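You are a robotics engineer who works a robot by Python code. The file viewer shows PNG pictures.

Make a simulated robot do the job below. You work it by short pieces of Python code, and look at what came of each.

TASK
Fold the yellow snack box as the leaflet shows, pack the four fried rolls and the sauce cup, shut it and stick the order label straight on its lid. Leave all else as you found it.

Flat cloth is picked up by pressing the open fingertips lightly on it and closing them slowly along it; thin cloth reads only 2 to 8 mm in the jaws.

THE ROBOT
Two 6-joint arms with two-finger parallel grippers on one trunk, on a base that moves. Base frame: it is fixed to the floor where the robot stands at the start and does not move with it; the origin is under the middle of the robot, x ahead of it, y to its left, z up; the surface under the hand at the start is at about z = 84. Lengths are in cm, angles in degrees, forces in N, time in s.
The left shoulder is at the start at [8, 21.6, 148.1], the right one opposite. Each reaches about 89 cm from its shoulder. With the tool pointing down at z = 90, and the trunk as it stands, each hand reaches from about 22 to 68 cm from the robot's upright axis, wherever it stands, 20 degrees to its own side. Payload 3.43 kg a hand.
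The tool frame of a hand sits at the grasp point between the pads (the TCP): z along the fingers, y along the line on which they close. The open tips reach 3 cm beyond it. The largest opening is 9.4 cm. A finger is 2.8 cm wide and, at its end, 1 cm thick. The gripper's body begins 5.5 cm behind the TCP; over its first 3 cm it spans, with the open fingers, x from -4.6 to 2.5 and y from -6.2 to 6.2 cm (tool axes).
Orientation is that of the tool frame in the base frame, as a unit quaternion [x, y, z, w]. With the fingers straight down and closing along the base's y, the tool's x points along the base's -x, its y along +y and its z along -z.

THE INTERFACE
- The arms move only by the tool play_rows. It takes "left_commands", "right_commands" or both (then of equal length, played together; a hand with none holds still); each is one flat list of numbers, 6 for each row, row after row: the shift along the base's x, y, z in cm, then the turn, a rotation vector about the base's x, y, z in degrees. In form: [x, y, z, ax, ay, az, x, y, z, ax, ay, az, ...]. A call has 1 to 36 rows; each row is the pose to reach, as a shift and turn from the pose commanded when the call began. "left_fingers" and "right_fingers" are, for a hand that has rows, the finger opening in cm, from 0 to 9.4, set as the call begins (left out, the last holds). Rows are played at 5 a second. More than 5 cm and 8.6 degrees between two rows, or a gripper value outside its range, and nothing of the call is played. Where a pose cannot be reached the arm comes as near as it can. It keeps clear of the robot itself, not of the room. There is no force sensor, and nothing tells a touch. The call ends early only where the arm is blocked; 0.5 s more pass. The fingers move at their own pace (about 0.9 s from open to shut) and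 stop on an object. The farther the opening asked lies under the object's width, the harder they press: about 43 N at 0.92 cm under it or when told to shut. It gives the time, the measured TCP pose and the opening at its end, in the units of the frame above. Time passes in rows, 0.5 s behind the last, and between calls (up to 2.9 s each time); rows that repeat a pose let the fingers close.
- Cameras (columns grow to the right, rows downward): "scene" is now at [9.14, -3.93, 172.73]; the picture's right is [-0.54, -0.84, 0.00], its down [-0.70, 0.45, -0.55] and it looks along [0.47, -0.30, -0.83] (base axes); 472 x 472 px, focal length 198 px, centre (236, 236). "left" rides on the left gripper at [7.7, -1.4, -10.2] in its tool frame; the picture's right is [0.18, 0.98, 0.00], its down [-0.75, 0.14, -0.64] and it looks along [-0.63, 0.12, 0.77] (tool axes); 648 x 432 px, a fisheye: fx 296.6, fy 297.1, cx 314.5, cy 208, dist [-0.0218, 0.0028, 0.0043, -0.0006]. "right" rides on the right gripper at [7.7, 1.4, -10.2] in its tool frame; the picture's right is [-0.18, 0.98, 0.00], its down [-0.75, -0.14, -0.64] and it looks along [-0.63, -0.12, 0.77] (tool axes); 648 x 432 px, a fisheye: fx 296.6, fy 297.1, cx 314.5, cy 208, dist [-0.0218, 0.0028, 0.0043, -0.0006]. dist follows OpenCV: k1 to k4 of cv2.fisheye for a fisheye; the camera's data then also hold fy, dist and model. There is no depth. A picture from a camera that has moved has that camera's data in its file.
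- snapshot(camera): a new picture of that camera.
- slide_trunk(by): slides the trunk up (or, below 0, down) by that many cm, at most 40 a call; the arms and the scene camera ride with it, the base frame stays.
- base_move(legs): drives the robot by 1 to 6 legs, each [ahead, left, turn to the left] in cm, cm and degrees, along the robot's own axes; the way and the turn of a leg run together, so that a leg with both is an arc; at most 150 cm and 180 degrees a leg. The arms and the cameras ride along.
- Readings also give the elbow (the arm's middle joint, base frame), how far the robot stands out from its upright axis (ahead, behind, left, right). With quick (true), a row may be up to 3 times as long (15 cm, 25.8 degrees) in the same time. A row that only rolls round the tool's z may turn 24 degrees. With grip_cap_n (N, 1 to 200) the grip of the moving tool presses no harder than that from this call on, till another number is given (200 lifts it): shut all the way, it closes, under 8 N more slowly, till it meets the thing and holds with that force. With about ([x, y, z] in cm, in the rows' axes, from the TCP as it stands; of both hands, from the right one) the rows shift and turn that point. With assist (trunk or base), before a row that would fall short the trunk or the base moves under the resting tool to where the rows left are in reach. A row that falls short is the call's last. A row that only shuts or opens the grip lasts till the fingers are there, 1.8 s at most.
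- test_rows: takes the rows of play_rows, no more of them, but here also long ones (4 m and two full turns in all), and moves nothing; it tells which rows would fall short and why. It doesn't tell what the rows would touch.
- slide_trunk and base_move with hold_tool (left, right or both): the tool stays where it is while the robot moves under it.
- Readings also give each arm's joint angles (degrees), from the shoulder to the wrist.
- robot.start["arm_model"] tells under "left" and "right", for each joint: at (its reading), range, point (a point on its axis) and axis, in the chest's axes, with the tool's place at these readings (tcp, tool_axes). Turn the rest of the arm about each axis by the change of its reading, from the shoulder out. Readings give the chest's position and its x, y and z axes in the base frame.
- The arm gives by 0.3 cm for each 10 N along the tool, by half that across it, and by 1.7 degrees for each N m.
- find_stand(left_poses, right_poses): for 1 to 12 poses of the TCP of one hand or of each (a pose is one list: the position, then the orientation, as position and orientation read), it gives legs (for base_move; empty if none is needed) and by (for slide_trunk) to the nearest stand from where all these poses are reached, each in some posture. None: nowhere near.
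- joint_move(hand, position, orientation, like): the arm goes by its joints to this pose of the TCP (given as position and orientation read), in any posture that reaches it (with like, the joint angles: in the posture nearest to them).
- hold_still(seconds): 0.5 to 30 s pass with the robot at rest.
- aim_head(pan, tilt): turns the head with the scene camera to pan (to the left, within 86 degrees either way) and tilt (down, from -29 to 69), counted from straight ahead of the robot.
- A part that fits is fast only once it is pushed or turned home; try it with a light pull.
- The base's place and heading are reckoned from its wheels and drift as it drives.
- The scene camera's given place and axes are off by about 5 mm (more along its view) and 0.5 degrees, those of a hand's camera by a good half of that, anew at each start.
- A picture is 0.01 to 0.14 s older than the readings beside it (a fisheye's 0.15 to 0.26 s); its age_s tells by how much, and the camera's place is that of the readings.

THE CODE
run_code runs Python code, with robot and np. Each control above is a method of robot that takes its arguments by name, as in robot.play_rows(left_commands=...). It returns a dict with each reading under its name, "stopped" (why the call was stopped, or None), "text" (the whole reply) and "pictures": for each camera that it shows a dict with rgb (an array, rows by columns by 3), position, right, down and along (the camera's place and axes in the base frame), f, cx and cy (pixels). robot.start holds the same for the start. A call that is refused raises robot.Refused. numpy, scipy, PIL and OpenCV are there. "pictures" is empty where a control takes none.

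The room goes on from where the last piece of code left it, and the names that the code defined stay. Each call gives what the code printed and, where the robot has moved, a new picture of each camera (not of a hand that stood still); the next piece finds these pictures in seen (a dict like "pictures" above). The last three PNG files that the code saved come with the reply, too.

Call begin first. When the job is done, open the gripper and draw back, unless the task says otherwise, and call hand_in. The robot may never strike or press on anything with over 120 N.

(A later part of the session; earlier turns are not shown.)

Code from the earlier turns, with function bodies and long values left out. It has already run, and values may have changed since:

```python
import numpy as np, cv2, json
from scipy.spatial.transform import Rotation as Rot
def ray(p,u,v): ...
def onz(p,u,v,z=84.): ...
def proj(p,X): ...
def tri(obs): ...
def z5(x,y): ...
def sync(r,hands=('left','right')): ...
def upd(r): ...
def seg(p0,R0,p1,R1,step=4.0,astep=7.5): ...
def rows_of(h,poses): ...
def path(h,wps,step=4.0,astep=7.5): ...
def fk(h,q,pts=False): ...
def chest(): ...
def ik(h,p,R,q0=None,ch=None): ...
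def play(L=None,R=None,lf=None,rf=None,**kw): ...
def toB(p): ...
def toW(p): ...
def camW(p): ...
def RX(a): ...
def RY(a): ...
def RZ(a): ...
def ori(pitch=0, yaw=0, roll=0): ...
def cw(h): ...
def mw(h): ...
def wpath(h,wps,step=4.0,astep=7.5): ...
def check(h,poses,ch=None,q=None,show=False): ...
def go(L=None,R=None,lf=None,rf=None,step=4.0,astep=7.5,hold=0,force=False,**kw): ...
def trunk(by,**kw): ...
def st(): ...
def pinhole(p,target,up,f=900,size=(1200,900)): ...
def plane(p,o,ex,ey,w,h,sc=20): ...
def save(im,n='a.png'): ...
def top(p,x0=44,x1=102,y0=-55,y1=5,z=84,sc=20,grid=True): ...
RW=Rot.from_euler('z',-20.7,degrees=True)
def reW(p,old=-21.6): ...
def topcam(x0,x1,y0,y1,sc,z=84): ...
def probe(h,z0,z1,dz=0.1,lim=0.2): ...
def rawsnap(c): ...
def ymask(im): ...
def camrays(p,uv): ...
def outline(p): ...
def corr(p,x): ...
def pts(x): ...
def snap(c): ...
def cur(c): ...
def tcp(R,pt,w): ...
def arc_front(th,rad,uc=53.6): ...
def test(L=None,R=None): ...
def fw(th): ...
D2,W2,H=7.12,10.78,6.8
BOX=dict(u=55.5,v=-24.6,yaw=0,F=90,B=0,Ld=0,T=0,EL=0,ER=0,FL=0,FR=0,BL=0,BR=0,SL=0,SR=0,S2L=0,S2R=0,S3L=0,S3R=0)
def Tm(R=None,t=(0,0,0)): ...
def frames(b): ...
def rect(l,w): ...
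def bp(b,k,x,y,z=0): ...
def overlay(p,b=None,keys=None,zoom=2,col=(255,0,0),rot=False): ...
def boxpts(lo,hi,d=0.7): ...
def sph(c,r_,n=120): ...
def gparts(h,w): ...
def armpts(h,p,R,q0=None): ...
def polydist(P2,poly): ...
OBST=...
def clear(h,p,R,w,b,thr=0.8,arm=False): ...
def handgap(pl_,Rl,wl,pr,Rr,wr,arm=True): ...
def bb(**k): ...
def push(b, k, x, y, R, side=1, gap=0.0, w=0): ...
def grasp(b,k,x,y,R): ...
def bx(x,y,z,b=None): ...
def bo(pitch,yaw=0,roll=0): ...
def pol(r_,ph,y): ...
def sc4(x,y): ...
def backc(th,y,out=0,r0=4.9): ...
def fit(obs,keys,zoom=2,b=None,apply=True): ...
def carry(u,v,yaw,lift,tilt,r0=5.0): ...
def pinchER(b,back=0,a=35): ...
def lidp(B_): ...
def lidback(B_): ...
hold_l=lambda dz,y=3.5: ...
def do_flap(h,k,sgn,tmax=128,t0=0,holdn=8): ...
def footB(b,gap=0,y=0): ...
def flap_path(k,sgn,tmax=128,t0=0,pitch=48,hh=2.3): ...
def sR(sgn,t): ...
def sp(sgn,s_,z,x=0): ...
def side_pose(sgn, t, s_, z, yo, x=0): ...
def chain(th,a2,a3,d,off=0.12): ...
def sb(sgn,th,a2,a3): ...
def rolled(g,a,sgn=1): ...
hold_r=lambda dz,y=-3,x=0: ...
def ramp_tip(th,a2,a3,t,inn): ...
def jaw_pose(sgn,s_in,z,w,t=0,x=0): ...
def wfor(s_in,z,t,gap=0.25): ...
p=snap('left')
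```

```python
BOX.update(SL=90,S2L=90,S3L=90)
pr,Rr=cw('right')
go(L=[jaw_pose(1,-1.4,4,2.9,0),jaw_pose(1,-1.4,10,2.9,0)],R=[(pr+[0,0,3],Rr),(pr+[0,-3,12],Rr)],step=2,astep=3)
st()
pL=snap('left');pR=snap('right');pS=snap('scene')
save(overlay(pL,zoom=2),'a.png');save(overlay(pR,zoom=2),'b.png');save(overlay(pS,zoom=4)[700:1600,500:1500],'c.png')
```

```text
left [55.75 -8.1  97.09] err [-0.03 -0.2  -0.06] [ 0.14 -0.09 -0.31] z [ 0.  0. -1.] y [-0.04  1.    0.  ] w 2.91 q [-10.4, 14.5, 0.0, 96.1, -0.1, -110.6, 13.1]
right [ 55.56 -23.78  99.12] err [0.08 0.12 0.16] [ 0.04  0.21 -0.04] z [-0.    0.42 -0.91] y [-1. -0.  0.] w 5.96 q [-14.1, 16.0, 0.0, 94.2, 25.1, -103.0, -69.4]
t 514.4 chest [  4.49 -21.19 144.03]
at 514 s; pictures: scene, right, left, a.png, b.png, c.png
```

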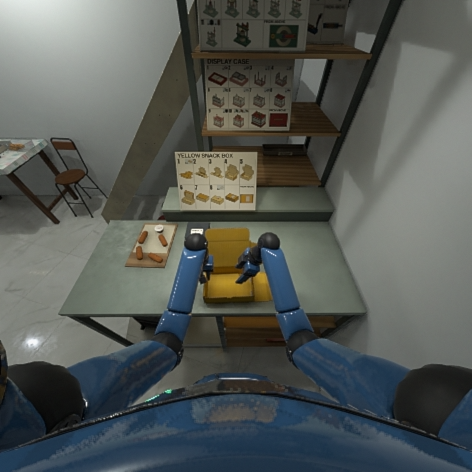

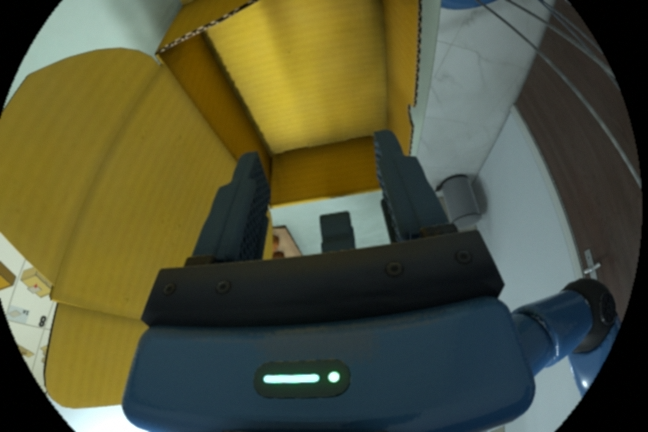

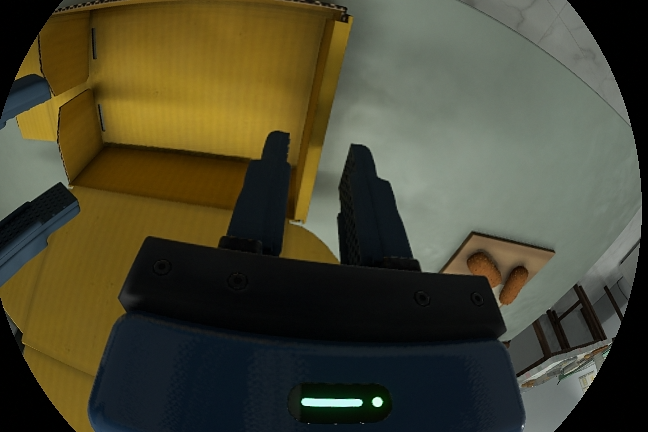

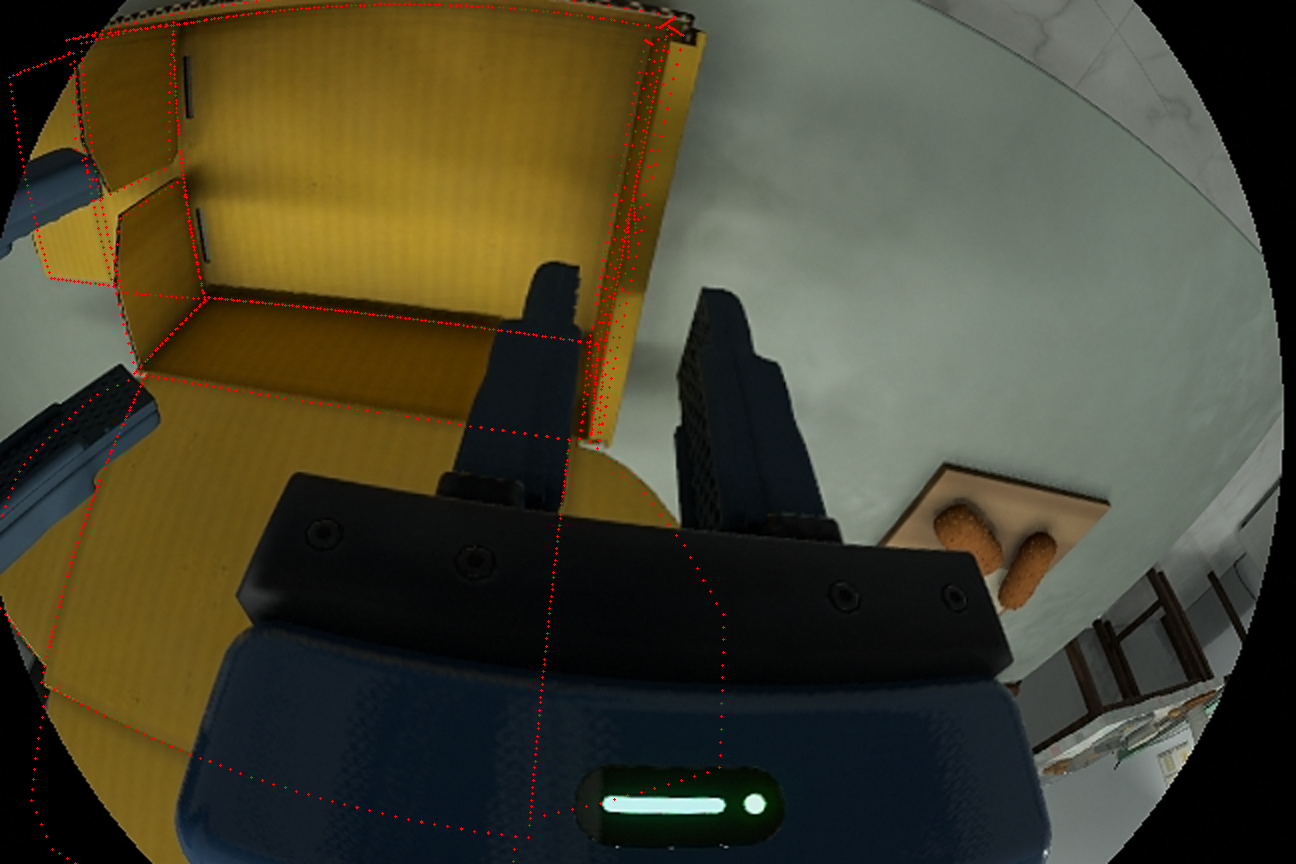

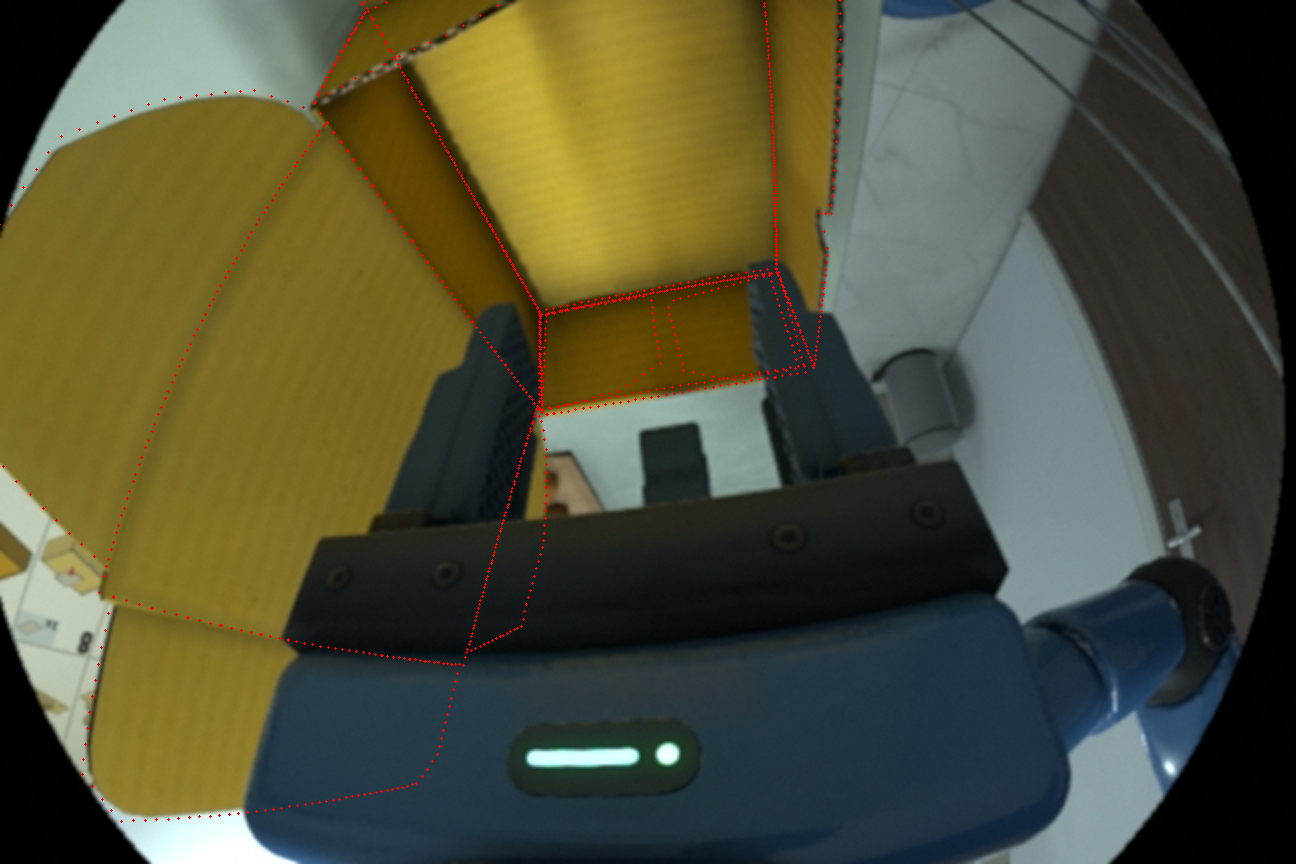

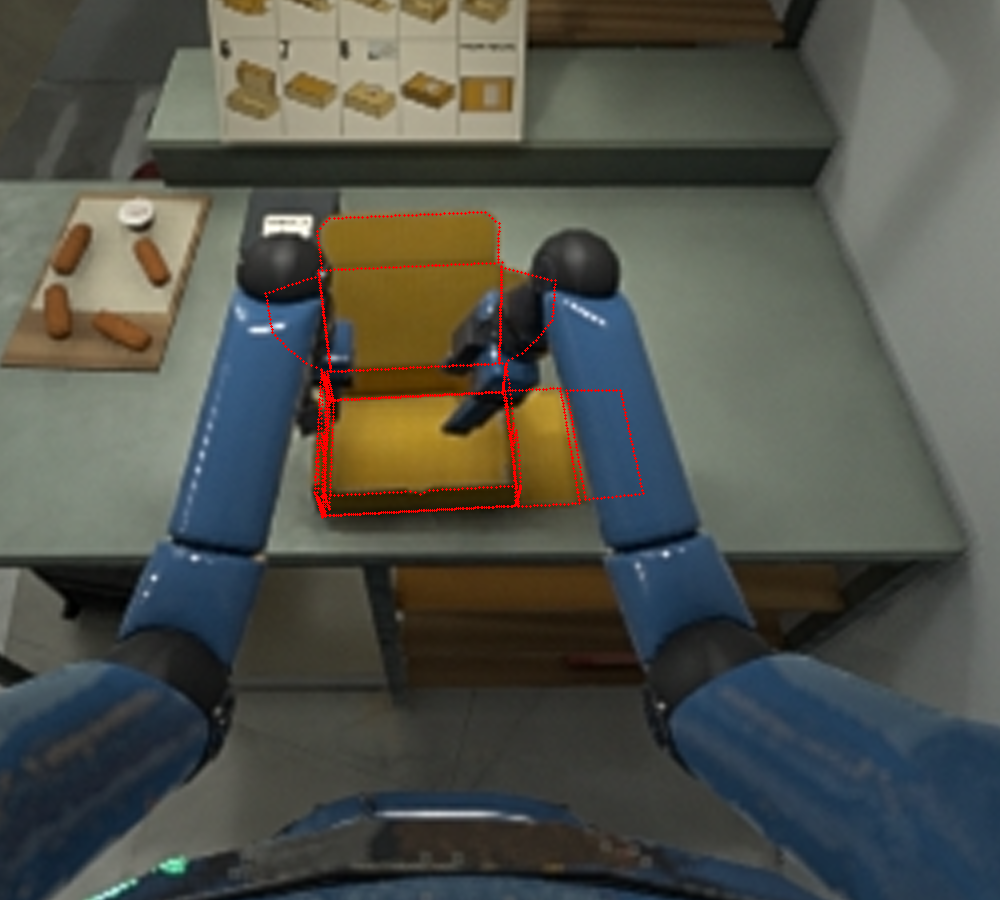

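```python
BOX['v']+=0.15
print(OBST, W2, H)
gL=jaw_pose(1,-0.7,4.5,0.95)
for a in (0,4,8): print(a, rolled(gL,a,1)[0], rolled(gL,a,-1)[0])
for s_,z in [(19,6),(18,1.8),(11.5,1.8)]:
    p_,R_=side_pose(-1,52,s_,z,1)
    print(p_.round(1),ik('right',toB(p_),RW*R_),clear('right',p_,R_,0,BOX,thr=1.5,arm=True))
```

```text
{'printer': ([79.8, -7.2, 84], [92, 5.5, 94.5]), 'table': ([44, -77, 70], [99, 55, 84]), 'riser': ([98.5, -77, 84], [125, 20, 93]), 'wall': ([-50, -90, 0], [130, -76, 200])} 10.78 6.8
0 [55.79 -8.02 91.65] [55.79 -8.02 91.65]
4 [55.82 -8.6  93.12] [55.77 -7.5  91.65]
8 [55.85 -9.27 94.55] [55.75 -6.98 91.61]
[ 57.6 -51.3  91.2] (array([  27.41,   32.06,    0.  ,   43.55,   44.31, -103.55,  -30.85]), np.float64(4.5263986483750617e-11)) {}
[ 57.5 -50.3  87. ] (array([ 26.46,  39.16,   0.  ,  21.78,  43.33, -92.33, -40.44]), np.float64(4.1841364389222567e-10)) {'f+:table': 1.2, 'f-:table': 0.4}
[ 57.3 -43.8  87. ] (array([ 19.81,  27.7 ,   0.  ,  42.85,  46.77, -94.83, -29.33]), np.float64(4.220195506136848e-08)) {'f+:S3R': 0.9, 'f+:table': 1.2, 'f-:S3R': 0.1, 'f-:table': 0.4}
at 514 s; pictures: none, as the robot has not moved
```

```python
def pathclear(h,wps,w,b=None,thr=1.0,arm=True,step=3,astep=6):
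    b=b or BOX;out={}
    p0,R0=cw(h)
    for p1,R1 in wps:
        n=int(max(np.linalg.norm(p1-p0)/step,np.degrees((R1*R0.inv()).magnitude())/astep))+1
        rv=(R1*R0.inv()).as_rotvec()
        for f in np.linspace(0,1,n+1)[1:]:
            for k,v in clear(h,p0+(p1-p0)*f,Rot.from_rotvec(rv*f)*R0,w,b,thr,arm).items(): out[k]=min(v,out.get(k,9))
        p0,R0=p1,R1
    return out
Rw=[(np.array([54.5,-36,99.]),bo(30,90)),(np.array([55,-47,96.]),sR(-1,45)),side_pose(-1,52,19,5,1),side_pose(-1,52,17.5,1.9,1)]
print(pathclear('right',Rw,6,thr=2))
go(R=Rw,rf=0,step=3,astep=7)
go(L=[jaw_pose(1,-1.65,4.6,2.9)],step=1.5)
go(L=[cw('left')],lf=0,hold=8,grip_cap_n=30);st()
save(overlay(snap('left'),zoom=2),'a.png');save(overlay(snap('right'),zoom=2),'b.png')
```

```text
{'f-:table': 0.0}
left [55.8  -7.96 91.96] err [0.   0.04 0.21] [ 0.    0.   -0.31] z [ 0.  0. -1.] y [-0.04  1.    0.  ] w 0.87 q [-10.4, 13.2, 0.0, 88.6, 0.0, -101.9, 13.2]
right [ 57.68 -49.58  87.31] err [0.16 0.22 0.2 ] [0.02 0.08 0.05] z [-0.03  0.79 -0.62] y [-0.02  0.61  0.79] w 0.0 q [25.8, 36.2, 0.0, 28.3, 43.9, -94.5, -37.4]
t 524.3 chest [  4.5  -21.21 144.03]
at 524 s; pictures: scene, right, left, a.png, b.png
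```

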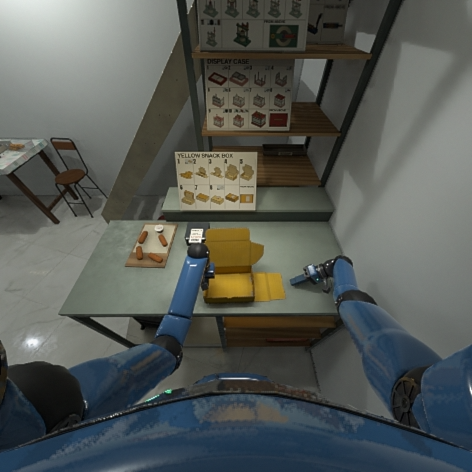

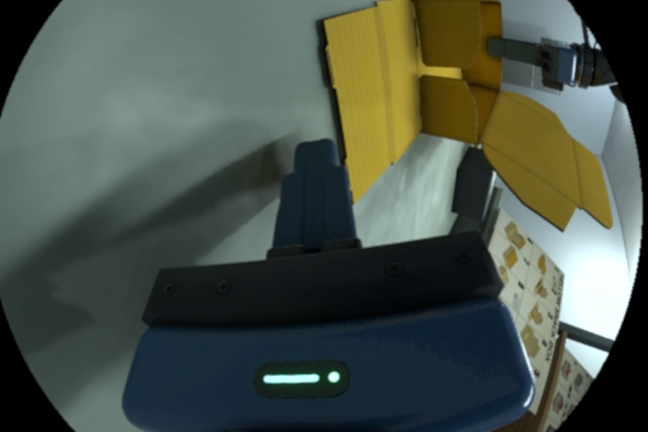

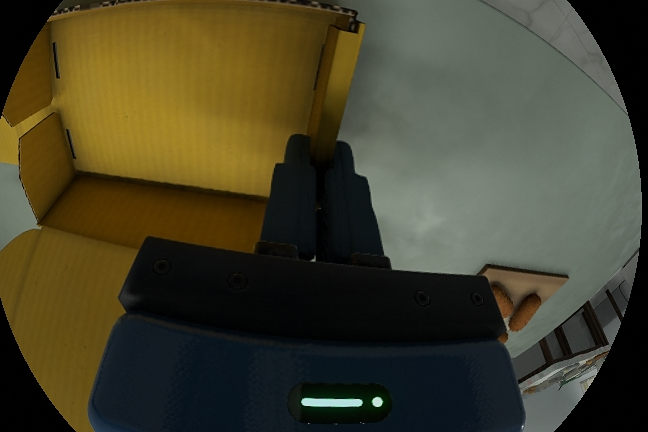

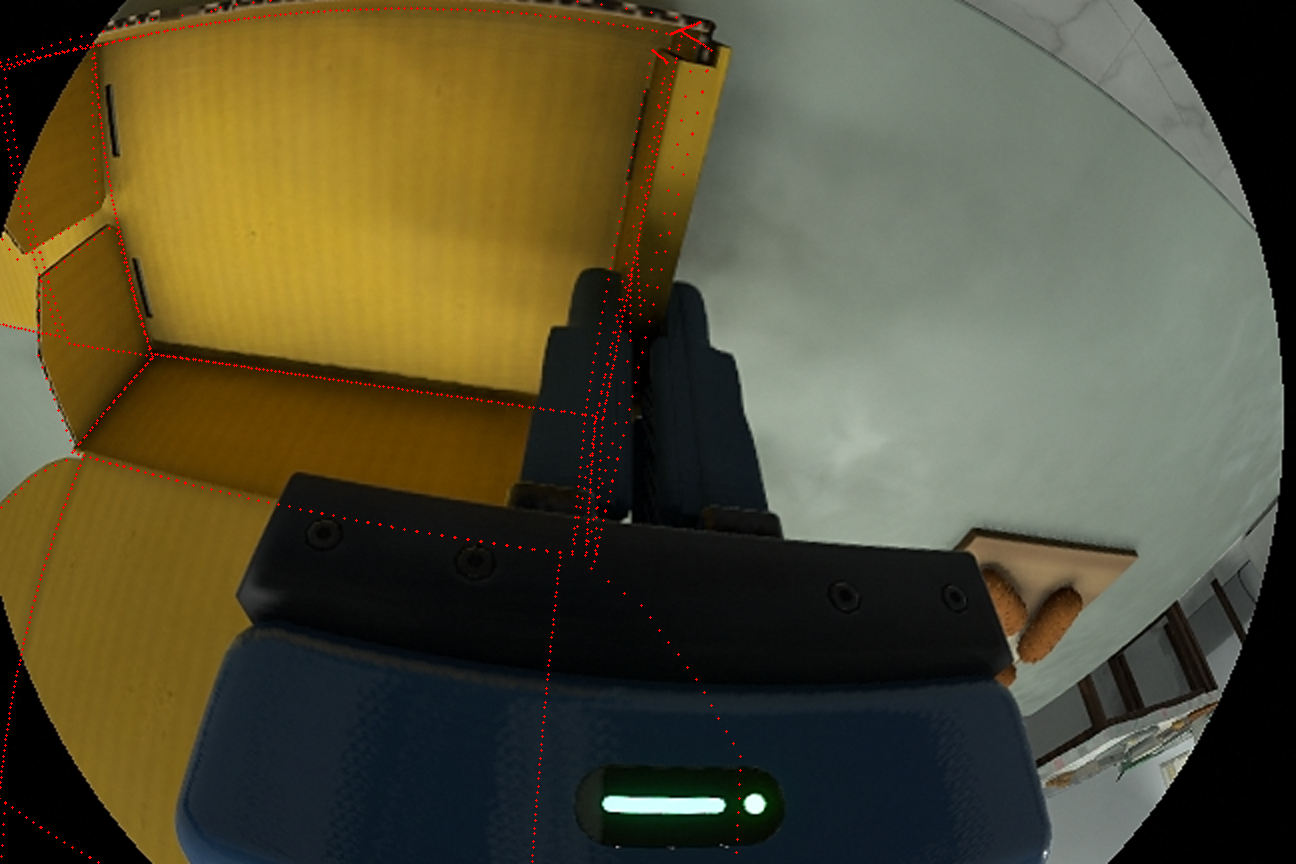

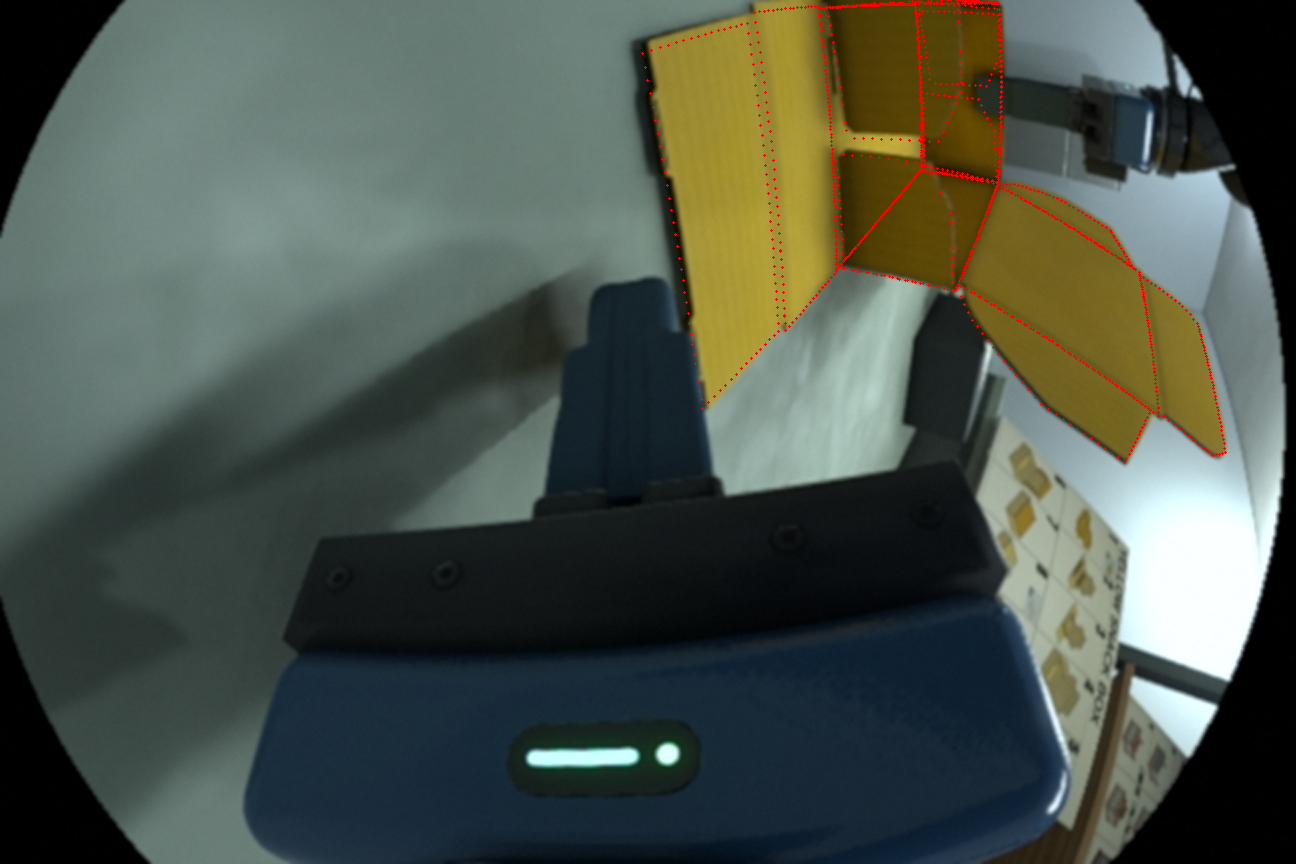

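```python
gL=cw('left')
go(L=[rolled(gL,a,-1) for a in (2.5,5,7.5,10)],step=0.8,astep=1.3,hold=2);st()
save(overlay(snap('right'),zoom=2),'b.png')
```

```text
left [55.59 -6.76 91.77] err [-0.15 -0.08  0.1 ] [ 0.31  0.18 -0.17] z [ 0.   -0.17 -0.99] y [-0.04  0.99 -0.17] w 0.87 q [-4.2, 11.8, 0.0, 89.9, 9.8, -100.4, 9.0]
right [ 57.67 -49.59  87.31] err [0.15 0.22 0.2 ] [0.02 0.08 0.05] z [-0.03  0.79 -0.62] y [-0.02  0.61  0.79] w 0.0 q [25.8, 36.2, 0.0, 28.3, 43.9, -94.5, -37.4]
t 526.4 chest [  4.5  -21.21 144.03]
at 526 s; pictures: scene, left, b.png
```

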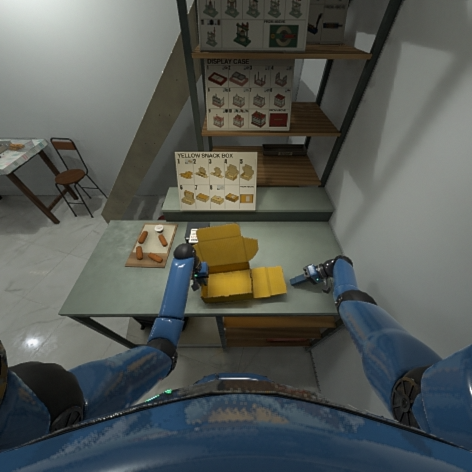

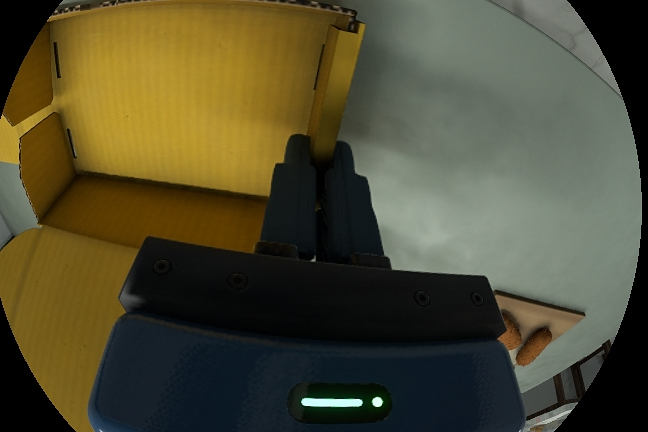

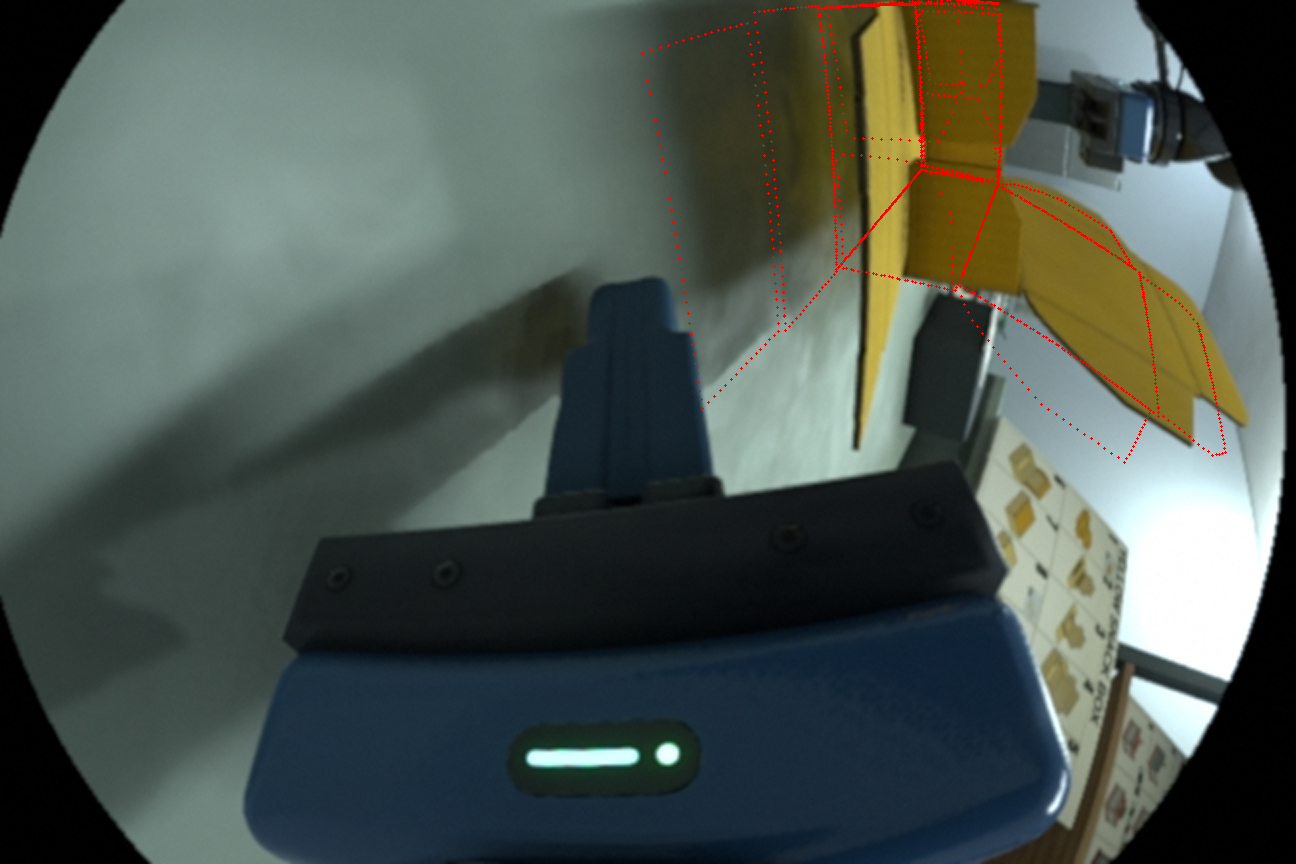

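```python
go(R=[side_pose(-1,52,12.2,1.75,1)],step=1.2)
go(L=[rolled(gL,a,-1) for a in (7.5,5,2.5,0)],step=0.8,astep=1.3,hold=1);st()
save(overlay(snap('right'),sb(-1,10,4,4),zoom=2),'a.png')
go(L=[cw('left')],lf=2.9,hold=2)
Rh=bo(25,-90)
ph=bx(-0.3,1.9,3.45)
Lw=[jaw_pose(1,-1.65,8.5,2.9),(bx(-0.5,7,12),bo(12,-45)),(bx(-0.5,3.5,11),Rh),(ph+[0,0,2],Rh)]
print(cw('left')[1].as_matrix().round(2),bo(0,0).as_matrix().round(2))
print(pathclear('left',Lw,2.9,thr=1.5),clear('left',ph,Rh,6,BOX,thr=1.5))
save(overlay(snap('right'),sb(-1,10,4,4),zoom=2),'b.png')
```

```text
left [55.61 -8.13 91.85] err [-0.18 -0.13  0.1 ] [-0.27  0.18  0.03] z [-0. -0. -1.] y [-0.04  1.   -0.  ] w 0.87 q [-10.2, 13.2, 0.0, 88.6, 0.2, -101.8, 13.3]
right [ 57.47 -44.22  87.17] err [0.17 0.29 0.21] [ 0.18  0.06 -0.11] z [-0.03  0.79 -0.61] y [-0.02  0.61  0.79] w 0.0 q [20.2, 28.3, 0.0, 42.2, 46.6, -95.1, -29.5]
t 529.9 chest [  4.45 -21.24 144.03]
[[-1.   -0.04  0.  ]
 [-0.04  1.    0.  ]
 [-0.    0.   -1.  ]] [[-1.   -0.04  0.  ]
 [-0.04  1.    0.  ]
 [-0.    0.   -1.  ]]
{'f+:FL': 1.4, 'f+:SL': 1.2, 'f+:S2L': 1.2, 'f-:S2L': 0.9, 'f-:S3L': 0.9} {'f+:base': 0.0, 'f+:table': 0.3, 'f-:base': 0.0, 'f-:table': 0.3}
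at 531 s; pictures: scene, right, left, a.png, b.png
```

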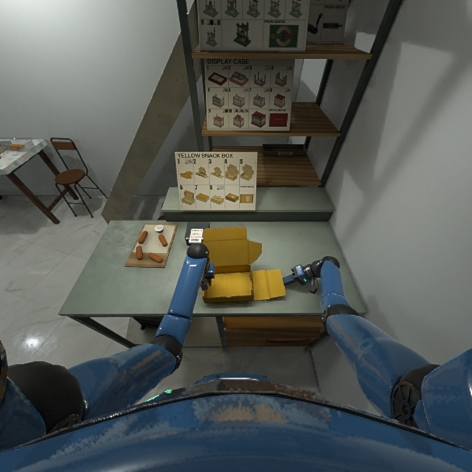

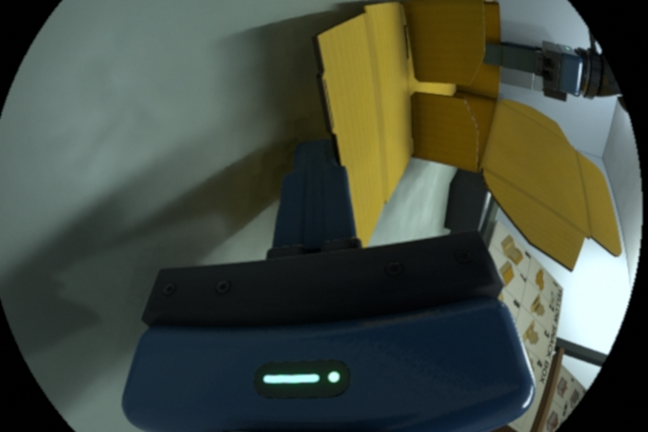

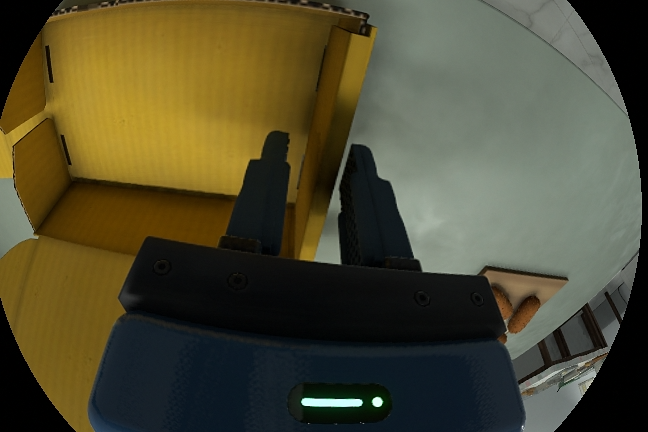

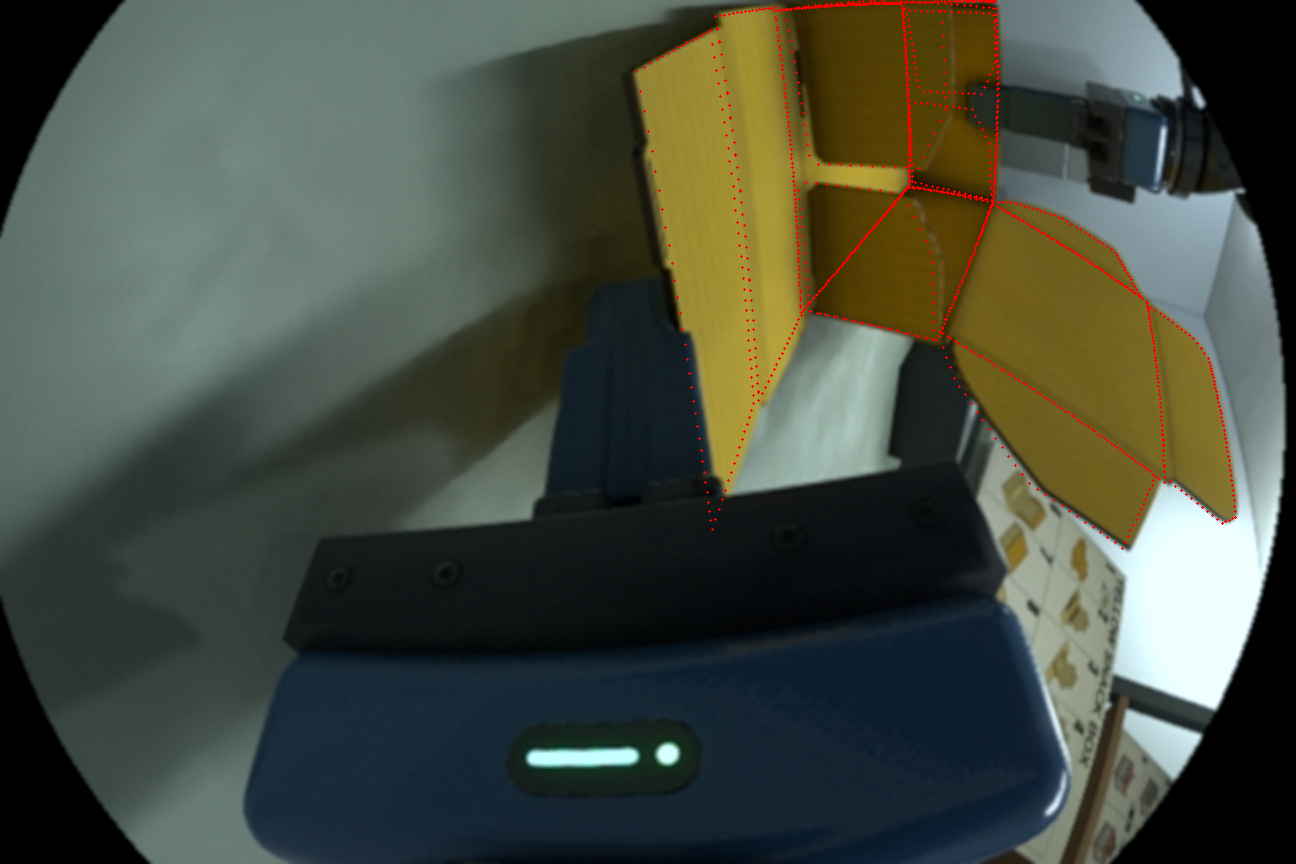

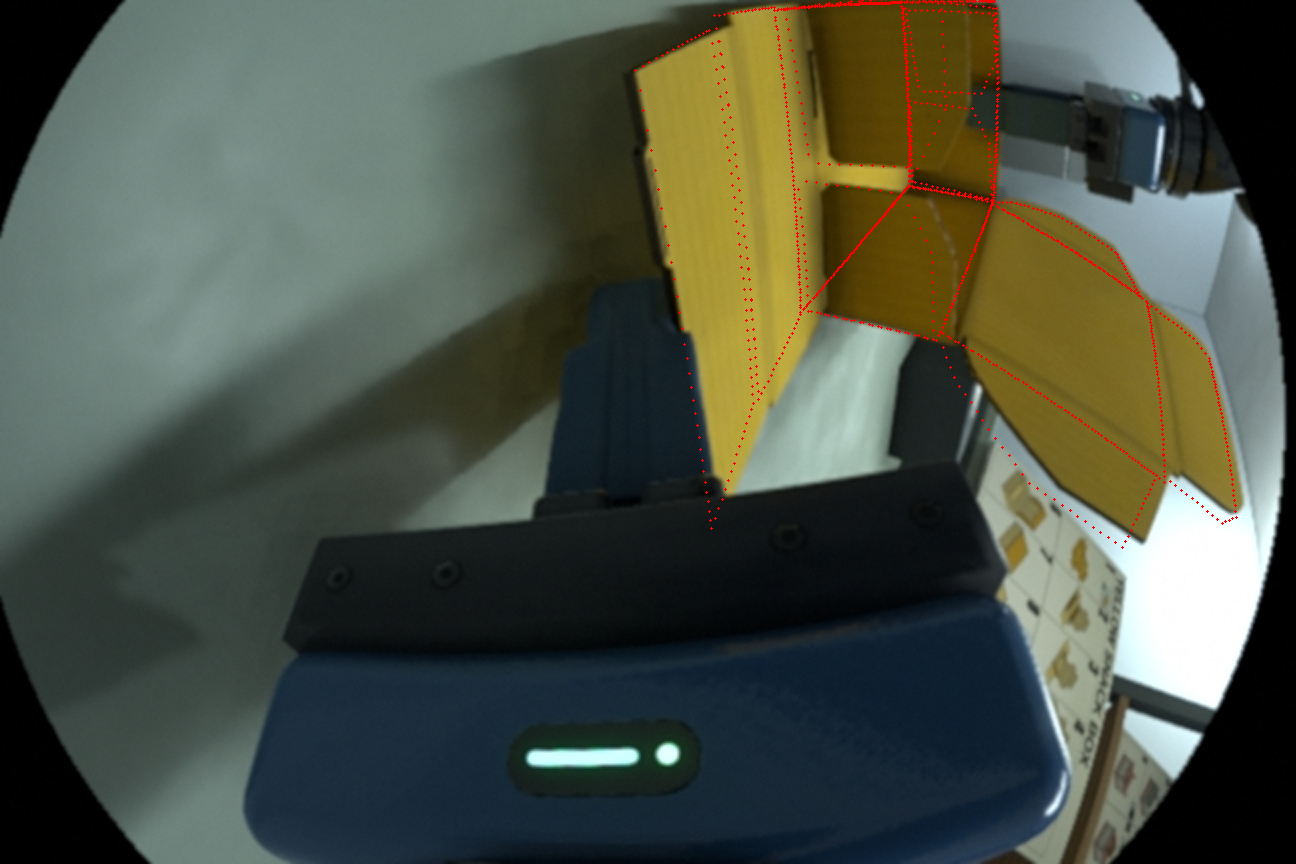

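```python
go(L=Lw[:2],step=2.5,astep=7)
go(L=Lw[2:],lf=6,step=2,astep=7)
go(L=[(ph+[0,0,-0.6],Rh)],step=0.5,hold=2);st()
b=sb(-1,10,4,4)
pL=snap('left');pR=snap('right')
save(overlay(pL,b,zoom=2),'a.png');save(overlay(pR,b,zoom=2),'b.png');save(overlay(snap('scene'),b,zoom=4)[700:1600,500:1500],'c.png')
```

```text
left [ 55.57 -16.65  87.59] err [-0.28  0.03  0.59] [-0.2  -0.22 -0.14] z [ 0.02 -0.43 -0.9 ] y [1.   0.04 0.  ] w 5.96 q [-10.3, 12.7, 0.0, 77.8, 24.6, -84.8, -77.8]
right [ 57.33 -44.16  87.29] err [0.03 0.35 0.33] [ 0.2  -0.04 -0.16] z [-0.03  0.79 -0.61] y [-0.02  0.61  0.79] w 0.0 q [20.3, 28.3, 0.0, 42.1, 46.6, -95.1, -29.6]
t 537.5 chest [  4.32 -21.13 143.98]
at 538 s; pictures: scene, left, a.png, b.png, c.png
```

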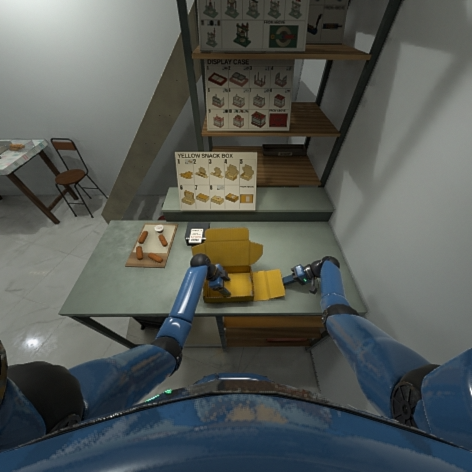

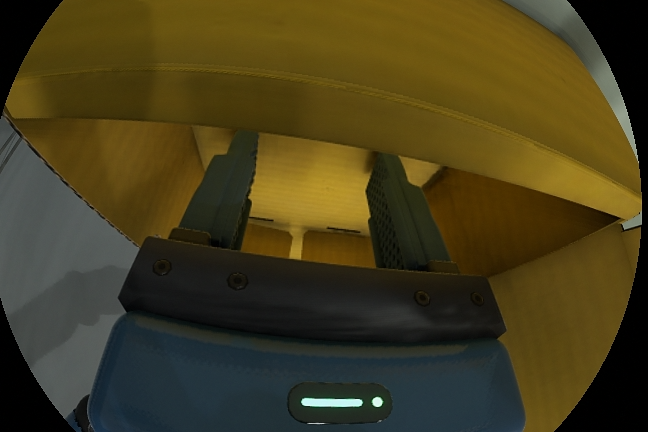

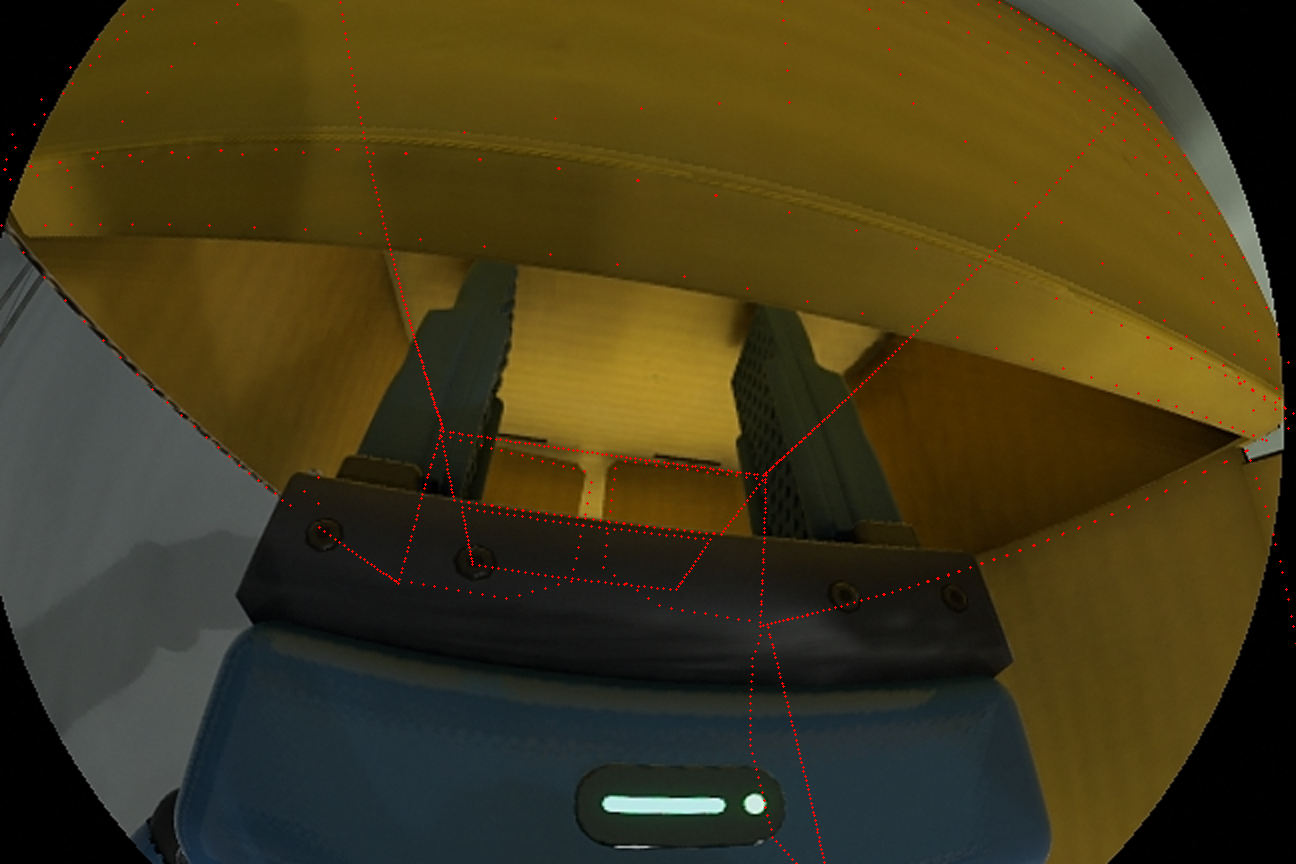

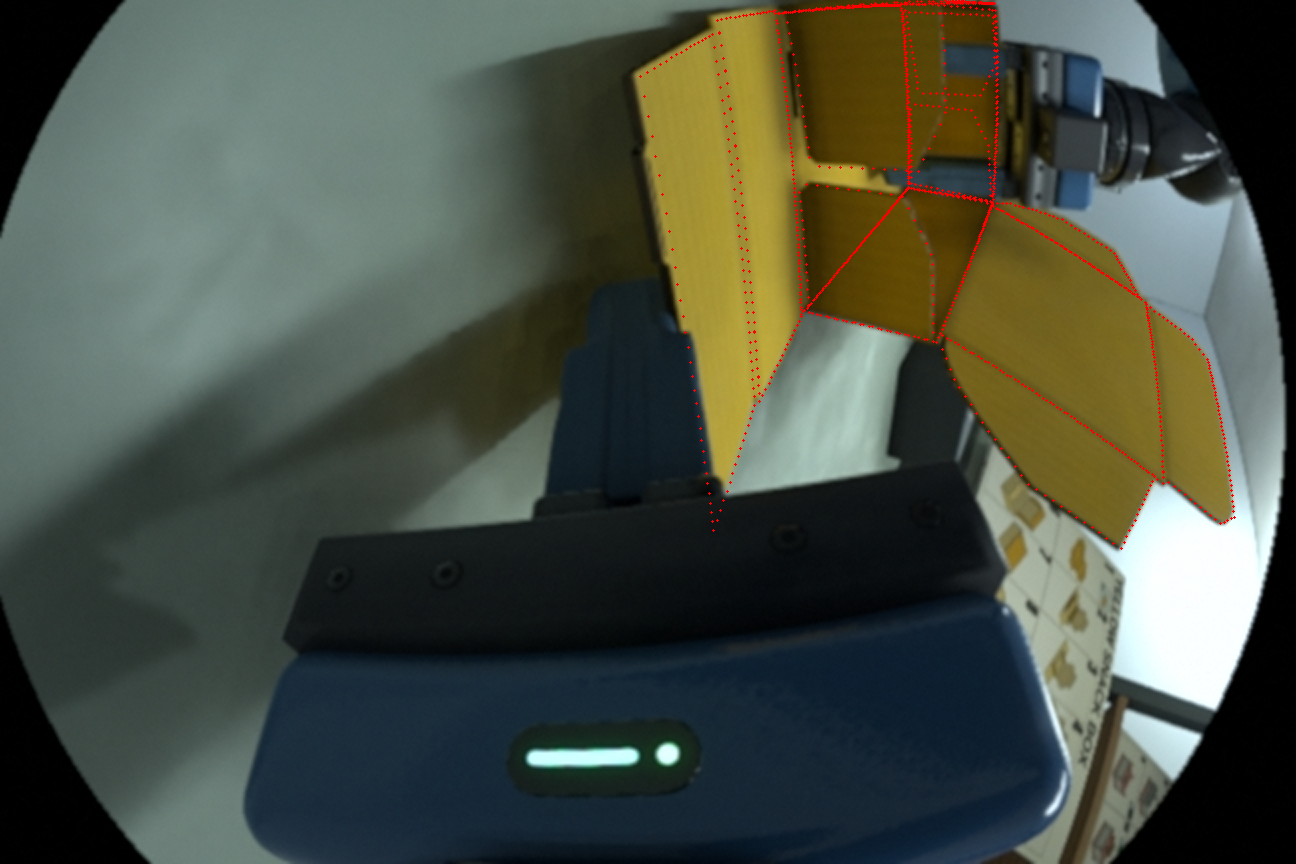

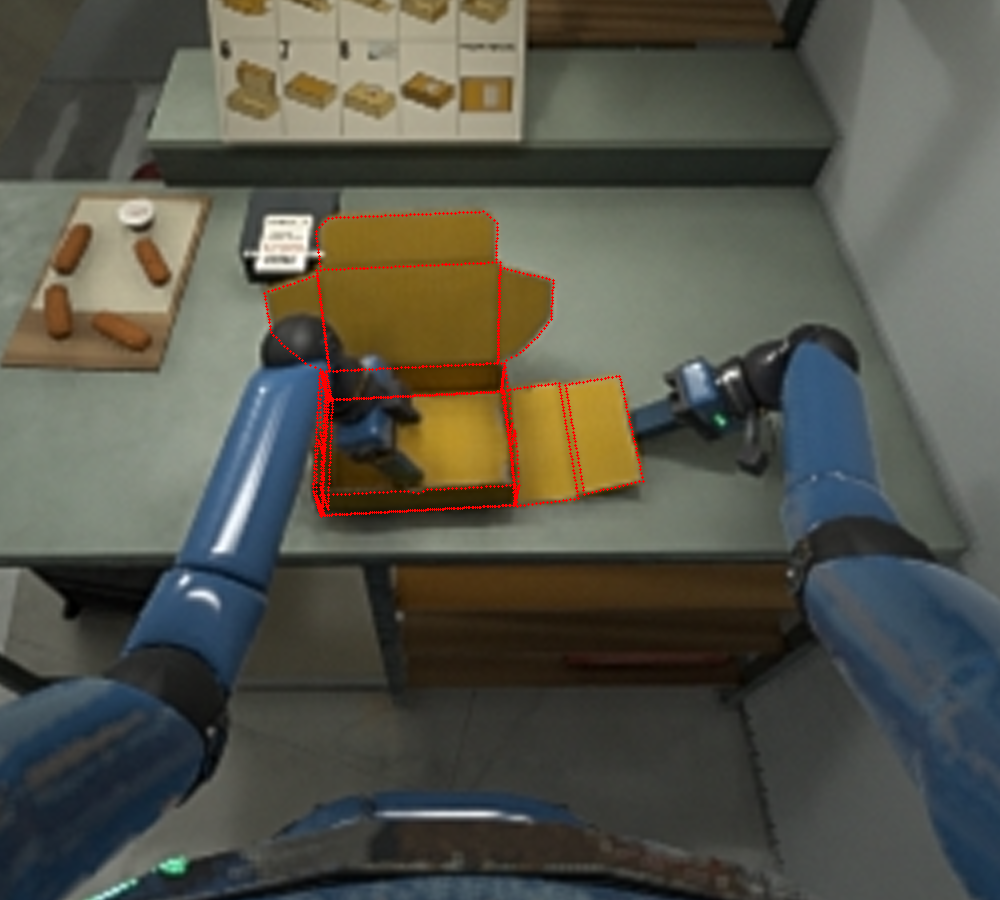

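```python
stg=[(13,6,5,52,1.8),(20,9,8,52,2),(27,12,10,52,2.1),(35,15,13,52,2.1),(45,17,14,50,2.1),(55,17,14,47,2.1),(65,17,14,44,2.1)]
Rw=[side_pose(-1,t,*ramp_tip(th,a2,a3,t,inn),1) for th,a2,a3,t,inn in stg]
for (th,a2,a3,t,inn),(p_,R_) in zip(stg,Rw): print(th,p_.round(1),clear('right',p_,R_,0,sb(-1,th,a2,a3),thr=0.8,arm=True))
go(R=Rw,step=0.8,astep=3);st()
b=sb(-1,65,17,14)
save(overlay(snap('right'),b,zoom=2),'b.png');save(overlay(snap('scene'),b,zoom=4)[700:1600,500:1500],'c.png')
```

```text
13 [ 57.3 -44.3  88.4] {'f+:S3R': 0.1}
20 [ 57.2 -43.1  90.5] {'f+:S3R': 0.0}
27 [ 57.2 -42.   92.1] {'f+:S3R': 0.0}
35 [ 57.1 -40.5  93.6] {'f+:S3R': 0.0}
45 [ 57.1 -38.6  95.1] {'f+:S3R': 0.0}
55 [ 57.  -36.8  96.2] {'f+:S3R': 0.0, 'f-:S3R': 0.8}
65 [ 56.9 -34.8  97. ] {'f+:S3R': 0.0, 'f-:S3R': 0.7}
left [ 55.57 -16.65  87.6 ] err [-0.28  0.03  0.6 ] [-0.2  -0.22 -0.14] z [ 0.02 -0.43 -0.9 ] y [1.   0.04 0.  ] w 5.96 q [-10.3, 12.7, 0.0, 77.8, 24.6, -84.8, -77.8]
right [ 57.15 -34.67  97.18] err [0.25 0.1  0.2 ] [ 0.16 -0.1  -0.09] z [-0.03  0.7  -0.72] y [-0.03  0.72  0.7 ] w 0.0 q [7.0, 16.6, 0.0, 82.6, 44.9, -103.4, -0.6]
t 542.4 chest [  4.3  -21.12 143.97]
at 542 s; pictures: scene, right, b.png, c.png
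```

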